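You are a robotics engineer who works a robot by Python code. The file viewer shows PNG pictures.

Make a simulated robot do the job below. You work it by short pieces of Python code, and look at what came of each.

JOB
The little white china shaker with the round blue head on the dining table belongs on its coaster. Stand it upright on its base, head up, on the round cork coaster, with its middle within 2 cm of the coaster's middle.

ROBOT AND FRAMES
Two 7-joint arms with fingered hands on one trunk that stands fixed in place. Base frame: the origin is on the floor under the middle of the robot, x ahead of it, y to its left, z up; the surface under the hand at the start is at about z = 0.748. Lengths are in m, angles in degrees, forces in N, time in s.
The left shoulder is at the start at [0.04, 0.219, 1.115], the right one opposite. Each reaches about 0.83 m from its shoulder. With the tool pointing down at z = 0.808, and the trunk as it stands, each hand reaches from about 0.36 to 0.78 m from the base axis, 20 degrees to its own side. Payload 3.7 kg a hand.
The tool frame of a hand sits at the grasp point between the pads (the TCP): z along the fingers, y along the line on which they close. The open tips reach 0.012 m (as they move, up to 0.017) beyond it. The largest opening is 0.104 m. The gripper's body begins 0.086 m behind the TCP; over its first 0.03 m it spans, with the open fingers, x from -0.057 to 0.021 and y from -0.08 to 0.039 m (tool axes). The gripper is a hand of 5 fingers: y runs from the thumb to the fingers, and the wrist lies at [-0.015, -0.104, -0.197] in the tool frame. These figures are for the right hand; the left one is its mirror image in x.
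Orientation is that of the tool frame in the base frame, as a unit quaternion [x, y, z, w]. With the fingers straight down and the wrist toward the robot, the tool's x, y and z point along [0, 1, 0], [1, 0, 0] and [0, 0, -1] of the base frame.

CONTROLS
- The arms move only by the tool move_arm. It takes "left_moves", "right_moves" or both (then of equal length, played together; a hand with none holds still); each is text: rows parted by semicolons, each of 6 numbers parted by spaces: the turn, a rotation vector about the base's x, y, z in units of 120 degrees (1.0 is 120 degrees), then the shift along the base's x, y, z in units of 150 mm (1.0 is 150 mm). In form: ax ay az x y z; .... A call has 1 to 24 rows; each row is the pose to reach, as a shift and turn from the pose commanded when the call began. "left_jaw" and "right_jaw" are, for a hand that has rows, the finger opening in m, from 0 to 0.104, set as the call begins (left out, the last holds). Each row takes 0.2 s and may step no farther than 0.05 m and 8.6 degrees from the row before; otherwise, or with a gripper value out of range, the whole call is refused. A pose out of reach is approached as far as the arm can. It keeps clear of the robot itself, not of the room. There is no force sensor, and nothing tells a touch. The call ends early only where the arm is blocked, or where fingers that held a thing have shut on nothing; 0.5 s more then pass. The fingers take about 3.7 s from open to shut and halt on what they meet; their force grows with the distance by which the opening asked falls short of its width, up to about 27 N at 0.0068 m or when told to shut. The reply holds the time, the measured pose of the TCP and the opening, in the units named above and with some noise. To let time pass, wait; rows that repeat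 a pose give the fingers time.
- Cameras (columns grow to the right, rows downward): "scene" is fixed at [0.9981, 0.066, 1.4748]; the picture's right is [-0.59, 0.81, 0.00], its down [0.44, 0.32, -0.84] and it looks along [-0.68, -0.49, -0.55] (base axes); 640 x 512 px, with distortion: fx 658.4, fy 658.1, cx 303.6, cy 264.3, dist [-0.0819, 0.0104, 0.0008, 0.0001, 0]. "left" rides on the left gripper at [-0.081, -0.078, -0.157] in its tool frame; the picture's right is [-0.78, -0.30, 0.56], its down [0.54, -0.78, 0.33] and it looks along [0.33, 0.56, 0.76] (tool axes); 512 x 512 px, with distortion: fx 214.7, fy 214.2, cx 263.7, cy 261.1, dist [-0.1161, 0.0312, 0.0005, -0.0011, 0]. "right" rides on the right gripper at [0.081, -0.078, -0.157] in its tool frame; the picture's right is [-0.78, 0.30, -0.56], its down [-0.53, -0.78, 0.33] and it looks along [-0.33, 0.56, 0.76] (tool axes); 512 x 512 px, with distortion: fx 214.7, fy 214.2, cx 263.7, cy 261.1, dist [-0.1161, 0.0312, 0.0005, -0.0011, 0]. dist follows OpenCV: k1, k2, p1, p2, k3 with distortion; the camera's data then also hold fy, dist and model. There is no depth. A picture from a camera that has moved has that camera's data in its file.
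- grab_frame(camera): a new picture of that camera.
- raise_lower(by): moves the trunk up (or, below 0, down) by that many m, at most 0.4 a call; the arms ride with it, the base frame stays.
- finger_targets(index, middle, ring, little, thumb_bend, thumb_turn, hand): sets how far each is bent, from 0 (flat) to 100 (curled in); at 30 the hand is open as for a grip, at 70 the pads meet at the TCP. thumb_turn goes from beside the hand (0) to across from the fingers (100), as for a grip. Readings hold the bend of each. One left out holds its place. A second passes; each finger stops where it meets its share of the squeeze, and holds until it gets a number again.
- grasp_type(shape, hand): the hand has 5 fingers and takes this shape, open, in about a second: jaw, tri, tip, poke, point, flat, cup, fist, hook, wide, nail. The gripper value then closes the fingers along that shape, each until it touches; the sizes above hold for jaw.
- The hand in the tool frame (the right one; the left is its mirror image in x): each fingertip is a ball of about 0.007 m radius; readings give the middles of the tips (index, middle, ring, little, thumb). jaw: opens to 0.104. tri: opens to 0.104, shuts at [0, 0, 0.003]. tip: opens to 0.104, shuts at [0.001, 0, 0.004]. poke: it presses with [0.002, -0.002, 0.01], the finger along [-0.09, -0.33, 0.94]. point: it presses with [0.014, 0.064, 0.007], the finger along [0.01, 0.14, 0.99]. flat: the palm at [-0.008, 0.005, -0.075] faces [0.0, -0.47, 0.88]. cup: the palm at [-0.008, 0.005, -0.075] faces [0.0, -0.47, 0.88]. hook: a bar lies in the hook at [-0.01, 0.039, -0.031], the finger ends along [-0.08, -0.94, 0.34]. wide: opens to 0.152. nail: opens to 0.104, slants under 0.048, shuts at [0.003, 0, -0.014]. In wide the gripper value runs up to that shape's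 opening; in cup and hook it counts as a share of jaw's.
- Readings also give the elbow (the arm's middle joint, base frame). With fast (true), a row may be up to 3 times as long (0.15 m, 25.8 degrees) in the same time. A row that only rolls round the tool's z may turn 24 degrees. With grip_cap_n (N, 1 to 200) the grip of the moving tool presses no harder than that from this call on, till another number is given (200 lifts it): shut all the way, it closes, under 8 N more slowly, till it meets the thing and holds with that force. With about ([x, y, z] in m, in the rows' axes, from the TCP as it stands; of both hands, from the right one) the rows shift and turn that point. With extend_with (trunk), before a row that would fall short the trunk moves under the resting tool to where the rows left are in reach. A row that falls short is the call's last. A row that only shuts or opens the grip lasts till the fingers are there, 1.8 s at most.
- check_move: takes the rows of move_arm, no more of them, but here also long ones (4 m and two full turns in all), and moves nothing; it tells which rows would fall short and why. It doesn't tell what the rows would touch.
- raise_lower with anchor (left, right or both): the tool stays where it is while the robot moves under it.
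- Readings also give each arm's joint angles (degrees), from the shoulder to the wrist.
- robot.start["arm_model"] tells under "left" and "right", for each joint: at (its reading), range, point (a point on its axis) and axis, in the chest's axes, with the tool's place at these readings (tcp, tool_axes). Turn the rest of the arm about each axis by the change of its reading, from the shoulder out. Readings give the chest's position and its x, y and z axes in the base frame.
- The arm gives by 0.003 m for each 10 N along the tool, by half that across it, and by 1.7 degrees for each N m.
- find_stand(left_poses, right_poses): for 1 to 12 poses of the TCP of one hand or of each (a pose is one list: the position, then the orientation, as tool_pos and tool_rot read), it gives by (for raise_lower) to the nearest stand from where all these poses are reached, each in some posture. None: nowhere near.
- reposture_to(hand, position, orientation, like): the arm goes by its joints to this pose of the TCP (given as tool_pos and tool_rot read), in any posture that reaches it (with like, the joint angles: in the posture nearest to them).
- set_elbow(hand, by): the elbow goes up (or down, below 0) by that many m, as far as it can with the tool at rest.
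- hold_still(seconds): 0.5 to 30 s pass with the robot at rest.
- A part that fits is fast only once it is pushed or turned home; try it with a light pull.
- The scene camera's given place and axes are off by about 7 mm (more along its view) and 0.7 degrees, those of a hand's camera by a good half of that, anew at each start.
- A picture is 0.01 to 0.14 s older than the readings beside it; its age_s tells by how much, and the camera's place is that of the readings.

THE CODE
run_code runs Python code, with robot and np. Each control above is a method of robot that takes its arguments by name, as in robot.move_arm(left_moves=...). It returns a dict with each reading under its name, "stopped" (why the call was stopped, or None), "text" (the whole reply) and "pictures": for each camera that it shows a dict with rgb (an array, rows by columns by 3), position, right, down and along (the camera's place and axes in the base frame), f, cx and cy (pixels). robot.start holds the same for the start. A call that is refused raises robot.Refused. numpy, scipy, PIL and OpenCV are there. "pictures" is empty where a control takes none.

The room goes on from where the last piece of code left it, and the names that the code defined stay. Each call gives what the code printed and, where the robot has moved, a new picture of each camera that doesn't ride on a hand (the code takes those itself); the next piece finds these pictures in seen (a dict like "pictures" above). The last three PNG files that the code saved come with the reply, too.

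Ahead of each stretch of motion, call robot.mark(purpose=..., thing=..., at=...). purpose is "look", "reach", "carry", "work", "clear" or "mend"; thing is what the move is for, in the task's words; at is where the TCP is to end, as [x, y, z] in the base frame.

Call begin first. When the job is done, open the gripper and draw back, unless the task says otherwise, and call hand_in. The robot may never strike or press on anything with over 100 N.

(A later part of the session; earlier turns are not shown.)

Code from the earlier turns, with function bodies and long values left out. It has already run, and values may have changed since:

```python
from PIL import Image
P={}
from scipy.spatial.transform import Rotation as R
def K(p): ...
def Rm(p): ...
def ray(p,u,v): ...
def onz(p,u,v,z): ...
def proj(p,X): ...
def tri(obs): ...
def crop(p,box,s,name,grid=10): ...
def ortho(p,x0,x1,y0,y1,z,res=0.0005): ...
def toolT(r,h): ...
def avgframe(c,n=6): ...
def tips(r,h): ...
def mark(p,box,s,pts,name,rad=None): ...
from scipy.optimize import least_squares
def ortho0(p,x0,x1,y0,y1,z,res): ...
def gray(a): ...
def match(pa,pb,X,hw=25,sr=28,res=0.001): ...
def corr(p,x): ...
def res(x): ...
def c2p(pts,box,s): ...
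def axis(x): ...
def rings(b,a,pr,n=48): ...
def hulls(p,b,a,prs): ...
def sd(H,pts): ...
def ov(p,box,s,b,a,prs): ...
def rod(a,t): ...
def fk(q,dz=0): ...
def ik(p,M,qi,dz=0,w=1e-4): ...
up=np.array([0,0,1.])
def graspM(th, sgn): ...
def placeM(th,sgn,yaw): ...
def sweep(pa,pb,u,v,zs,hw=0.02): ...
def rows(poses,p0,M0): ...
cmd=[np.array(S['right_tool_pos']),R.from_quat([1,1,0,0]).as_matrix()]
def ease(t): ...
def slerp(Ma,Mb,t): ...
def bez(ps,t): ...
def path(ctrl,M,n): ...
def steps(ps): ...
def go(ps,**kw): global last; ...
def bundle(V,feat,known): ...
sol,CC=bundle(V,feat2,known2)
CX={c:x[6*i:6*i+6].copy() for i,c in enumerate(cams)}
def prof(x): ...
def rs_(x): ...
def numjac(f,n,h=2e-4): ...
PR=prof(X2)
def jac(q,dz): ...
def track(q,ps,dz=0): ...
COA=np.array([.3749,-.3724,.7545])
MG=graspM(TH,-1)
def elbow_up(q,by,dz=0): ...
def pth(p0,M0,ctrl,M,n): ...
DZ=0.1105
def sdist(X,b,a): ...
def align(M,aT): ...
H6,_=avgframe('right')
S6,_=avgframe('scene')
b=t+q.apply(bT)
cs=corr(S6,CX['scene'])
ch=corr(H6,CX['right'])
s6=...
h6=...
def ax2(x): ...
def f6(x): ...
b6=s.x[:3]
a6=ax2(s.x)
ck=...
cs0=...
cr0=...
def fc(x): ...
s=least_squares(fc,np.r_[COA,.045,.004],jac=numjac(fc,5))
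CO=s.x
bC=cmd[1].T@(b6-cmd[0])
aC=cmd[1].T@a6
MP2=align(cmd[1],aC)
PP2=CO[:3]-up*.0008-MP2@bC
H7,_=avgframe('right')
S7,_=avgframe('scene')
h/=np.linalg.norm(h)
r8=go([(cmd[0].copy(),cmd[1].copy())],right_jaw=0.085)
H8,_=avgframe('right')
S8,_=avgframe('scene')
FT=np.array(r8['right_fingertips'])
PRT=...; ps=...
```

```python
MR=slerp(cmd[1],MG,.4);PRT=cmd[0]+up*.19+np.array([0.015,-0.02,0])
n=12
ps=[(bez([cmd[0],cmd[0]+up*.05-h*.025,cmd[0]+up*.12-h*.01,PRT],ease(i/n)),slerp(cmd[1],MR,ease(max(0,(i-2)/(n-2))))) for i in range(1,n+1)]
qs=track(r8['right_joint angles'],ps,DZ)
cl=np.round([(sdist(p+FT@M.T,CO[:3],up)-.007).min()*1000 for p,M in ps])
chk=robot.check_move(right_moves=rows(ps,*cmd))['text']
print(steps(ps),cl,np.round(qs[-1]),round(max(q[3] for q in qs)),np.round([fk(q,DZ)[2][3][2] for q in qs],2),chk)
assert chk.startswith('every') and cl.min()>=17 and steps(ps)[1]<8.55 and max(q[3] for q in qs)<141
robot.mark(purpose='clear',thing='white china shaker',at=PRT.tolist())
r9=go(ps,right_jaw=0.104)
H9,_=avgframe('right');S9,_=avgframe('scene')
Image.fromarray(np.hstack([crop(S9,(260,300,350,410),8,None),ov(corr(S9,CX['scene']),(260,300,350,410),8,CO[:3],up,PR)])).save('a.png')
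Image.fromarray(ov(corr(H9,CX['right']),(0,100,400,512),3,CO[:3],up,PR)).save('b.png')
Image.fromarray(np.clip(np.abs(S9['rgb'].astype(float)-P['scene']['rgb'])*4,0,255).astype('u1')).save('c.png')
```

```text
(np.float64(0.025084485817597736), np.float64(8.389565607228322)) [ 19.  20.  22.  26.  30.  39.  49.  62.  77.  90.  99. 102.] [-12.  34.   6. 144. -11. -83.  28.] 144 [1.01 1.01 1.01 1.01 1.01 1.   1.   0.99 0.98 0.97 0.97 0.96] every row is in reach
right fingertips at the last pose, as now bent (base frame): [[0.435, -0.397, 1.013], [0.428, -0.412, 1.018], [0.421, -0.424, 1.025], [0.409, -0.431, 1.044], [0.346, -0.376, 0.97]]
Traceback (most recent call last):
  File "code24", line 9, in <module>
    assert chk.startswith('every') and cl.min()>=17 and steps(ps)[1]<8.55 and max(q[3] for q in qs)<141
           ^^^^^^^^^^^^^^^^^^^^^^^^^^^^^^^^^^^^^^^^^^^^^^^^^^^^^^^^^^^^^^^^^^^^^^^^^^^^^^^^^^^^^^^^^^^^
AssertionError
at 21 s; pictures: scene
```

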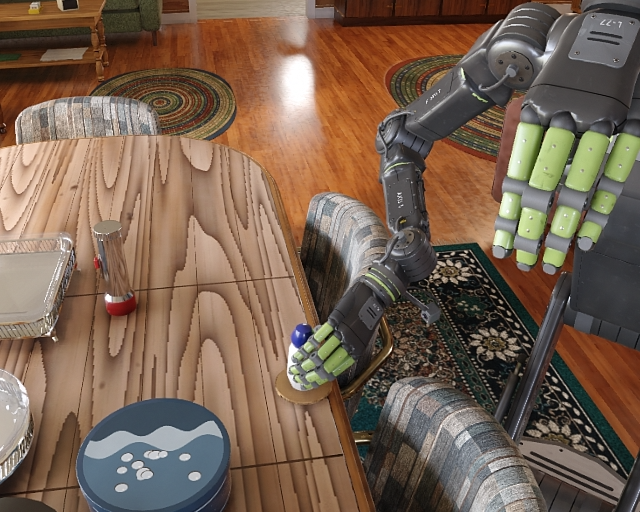

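```python
PRT=cmd[0]+up*.19+np.array([0.025,-0.065,0])
ps=[(bez([cmd[0],cmd[0]+up*.05-h*.025,cmd[0]+up*.14-h*.005,PRT],ease(i/n)),slerp(cmd[1],MR,ease(max(0,(i-2)/(n-2))))) for i in range(1,n+1)]
qs=track(r8['right_joint angles'],ps,DZ)
HB=np.vstack([FT,[[-.008,.005,-.075],[.02,-.035,-.065],[0,-.04,-.04],[.024,.03,-.065],[-.055,.03,-.065],[-.055,0,-.08],[.081,-.078,-.157]]])
cl=np.round([(sdist(p+HB@M.T,CO[:3],up)-.007).min()*1000 for p,M in ps])
chk=robot.check_move(right_moves=rows(ps,*cmd))['text']
print(steps(ps),cl,np.round(qs[-1]),round(max(q[3] for q in qs)),np.round([fk(q,DZ)[2][3][2] for q in qs],2),chk)
assert chk.startswith('every') and cl.min()>=17 and steps(ps)[1]<8.55 and max(q[3] for q in qs)<141
robot.mark(purpose='clear',thing='white china shaker',at=PRT.tolist())
r9=go(ps,right_jaw=0.104)
H9,_=avgframe('right');S9,_=avgframe('scene')
Image.fromarray(np.hstack([crop(S9,(260,300,350,410),8,None),ov(corr(S9,CX['scene']),(260,300,350,410),8,CO[:3],up,PR)])).save('a.png')
Image.fromarray(ov(corr(H9,CX['right']),(0,100,400,512),3,CO[:3],up,PR)).save('b.png')
Image.fromarray(np.clip(np.abs(S9['rgb'].astype(float)-P['scene']['rgb'])*4,0,255).astype('u1')).save('c.png')
```

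```text
(np.float64(0.02794973276438556), np.float64(8.389565607228322)) [ 19.  20.  23.  26.  32.  41.  54.  69.  84.  97. 105. 109.] [-15.  40.  14. 138.  -2. -76.  30.] 140 [1.01 1.01 1.01 1.01 1.01 1.01 1.01 1.   1.   0.99 0.99 0.99] every row is in reach
right fingertips at the last pose, as now bent (base frame): [[0.445, -0.442, 1.013], [0.438, -0.457, 1.018], [0.431, -0.469, 1.025], [0.419, -0.476, 1.044], [0.356, -0.421, 0.97]]
stopped None err mm [-0.2 -0.4  0.4] deg [-0.01  0.01 -0.07]
clock: 23.5
right_tool_pos: [0.3991, -0.4328, 0.9963]
right_tool_rot: [0.791, 0.544, 0.007, 0.278]
right_grip_width: 0.1012
right_shape: jaw
right_bend: [31.0, 30.0, 30.0, 30.0, 30.0, 97.0]
right_fingertips: [[0.0061, 0.0583, 0.0029], [-0.0113, 0.0599, 0.0038], [-0.0262, 0.0596, 0.0012], [-0.0434, 0.0573, -0.0189], [-0.0007, -0.0591, 0.0019]]
right_joint angles: [-16.3, 40.2, 13.9, 138.7, -3.3, -75.7, 31.3]
right_elbow: [-0.0098, -0.427, 0.991]
right joints allow a turn about the tool's z of: [340.0, -280.0]
trunk travel left (down, up): [-0.462, 0.009]
chest position: [0.0018, -0.0023, 1.2297]
chest axes: [[1.0, 0.0, -0.0018], [0.0, 1.0, 0.0017], [0.0018, -0.0017, 1.0]]
at 23 s; pictures: scene, a.png, b.png, c.png
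```

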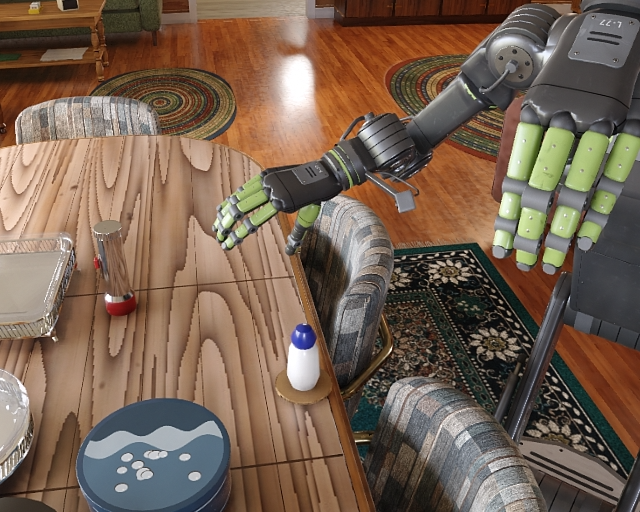

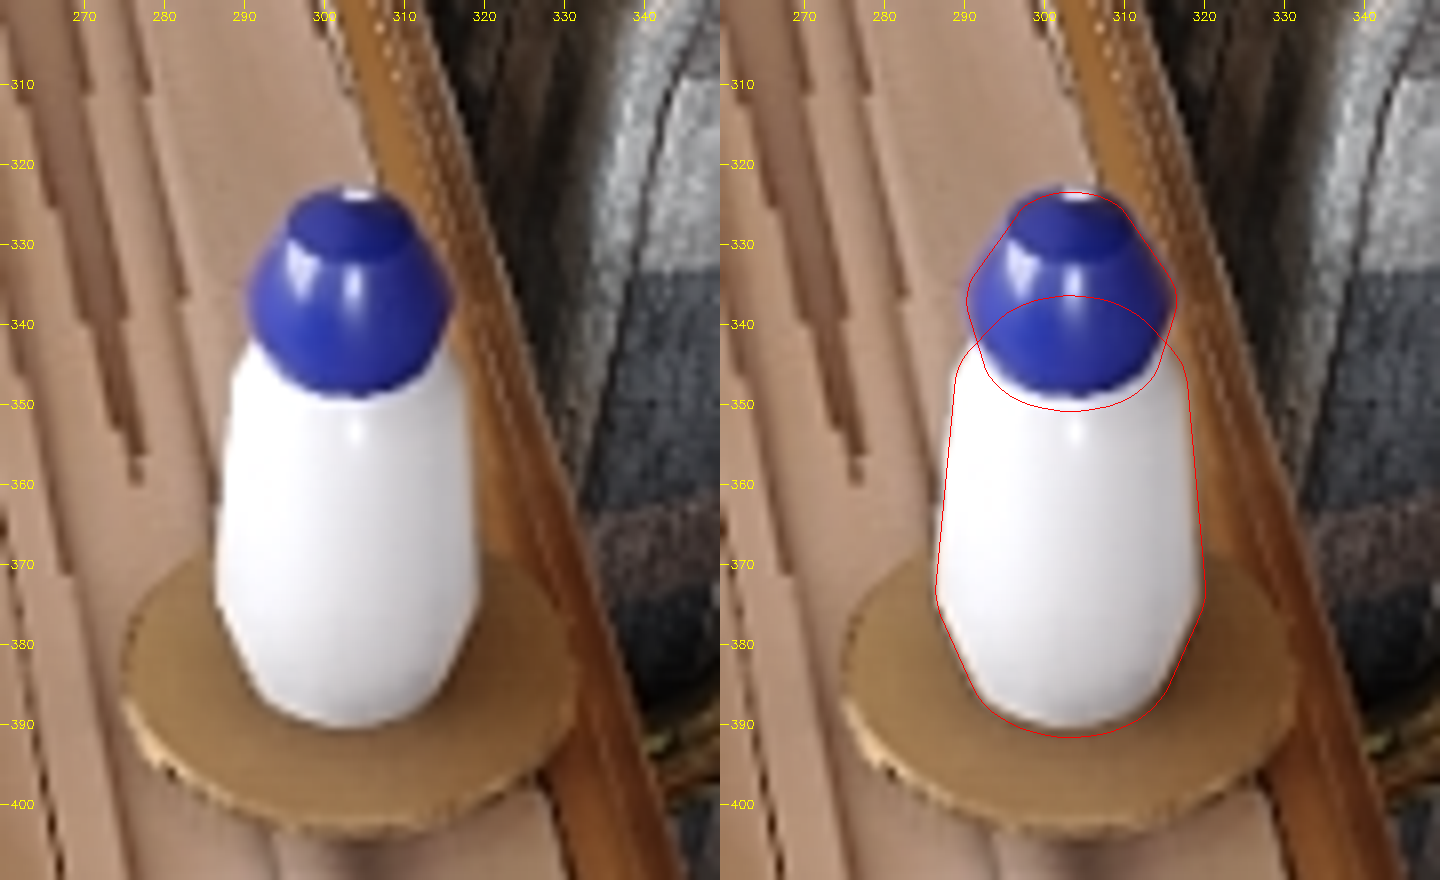

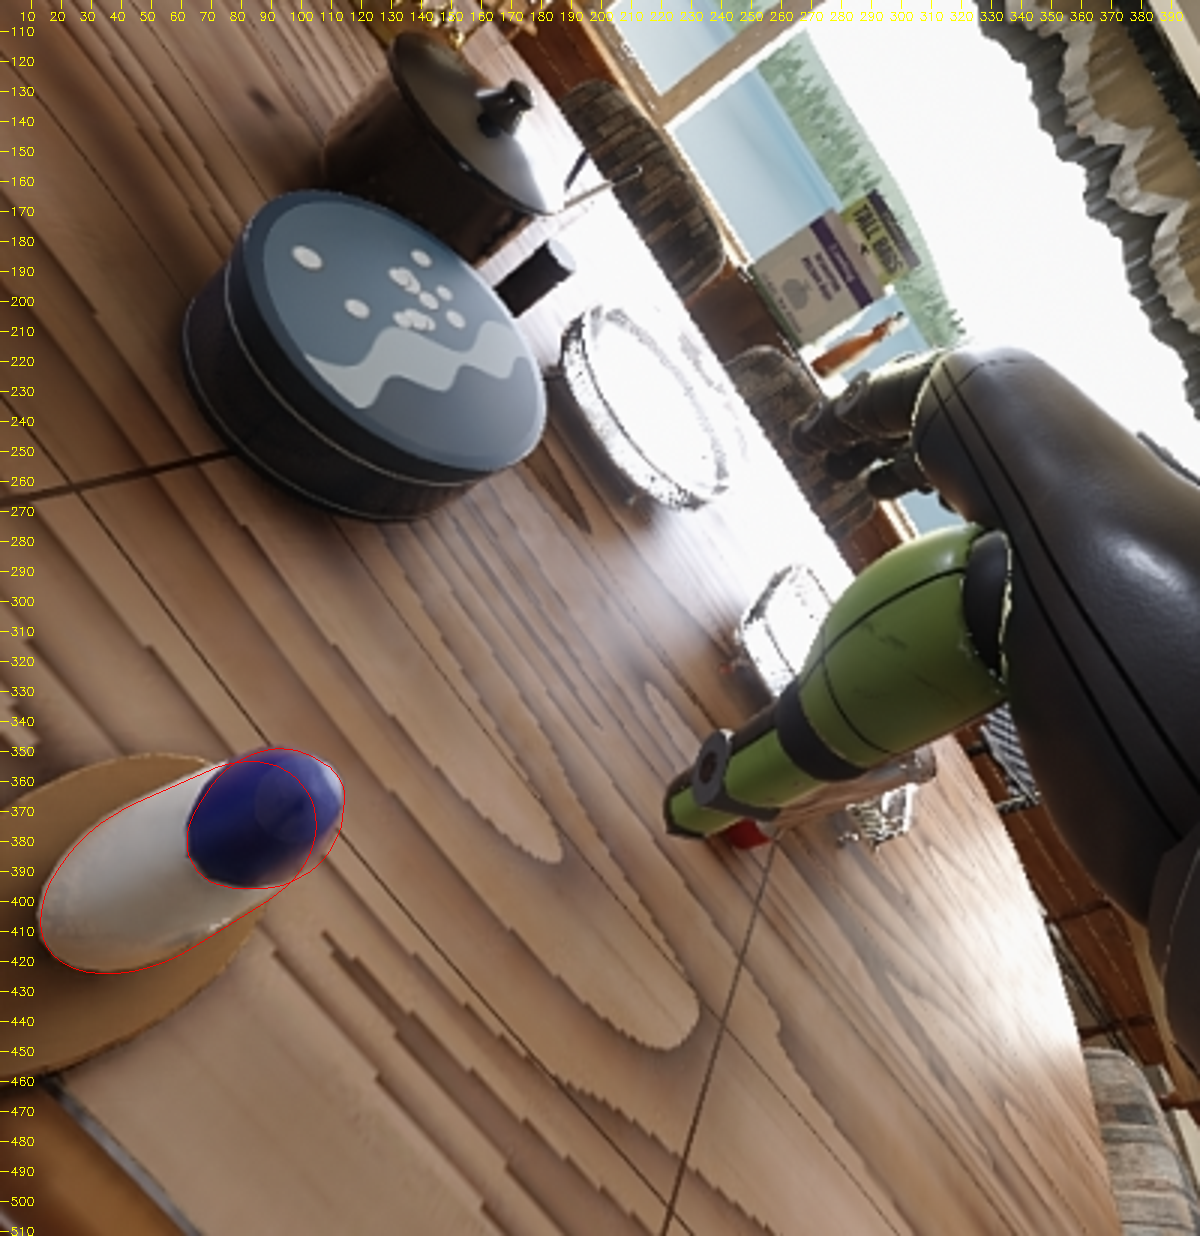

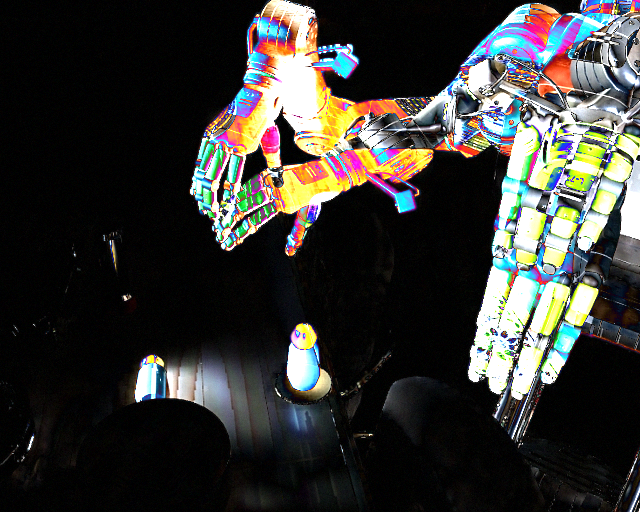

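Request:
hand_in()

```text
Handed in.
```

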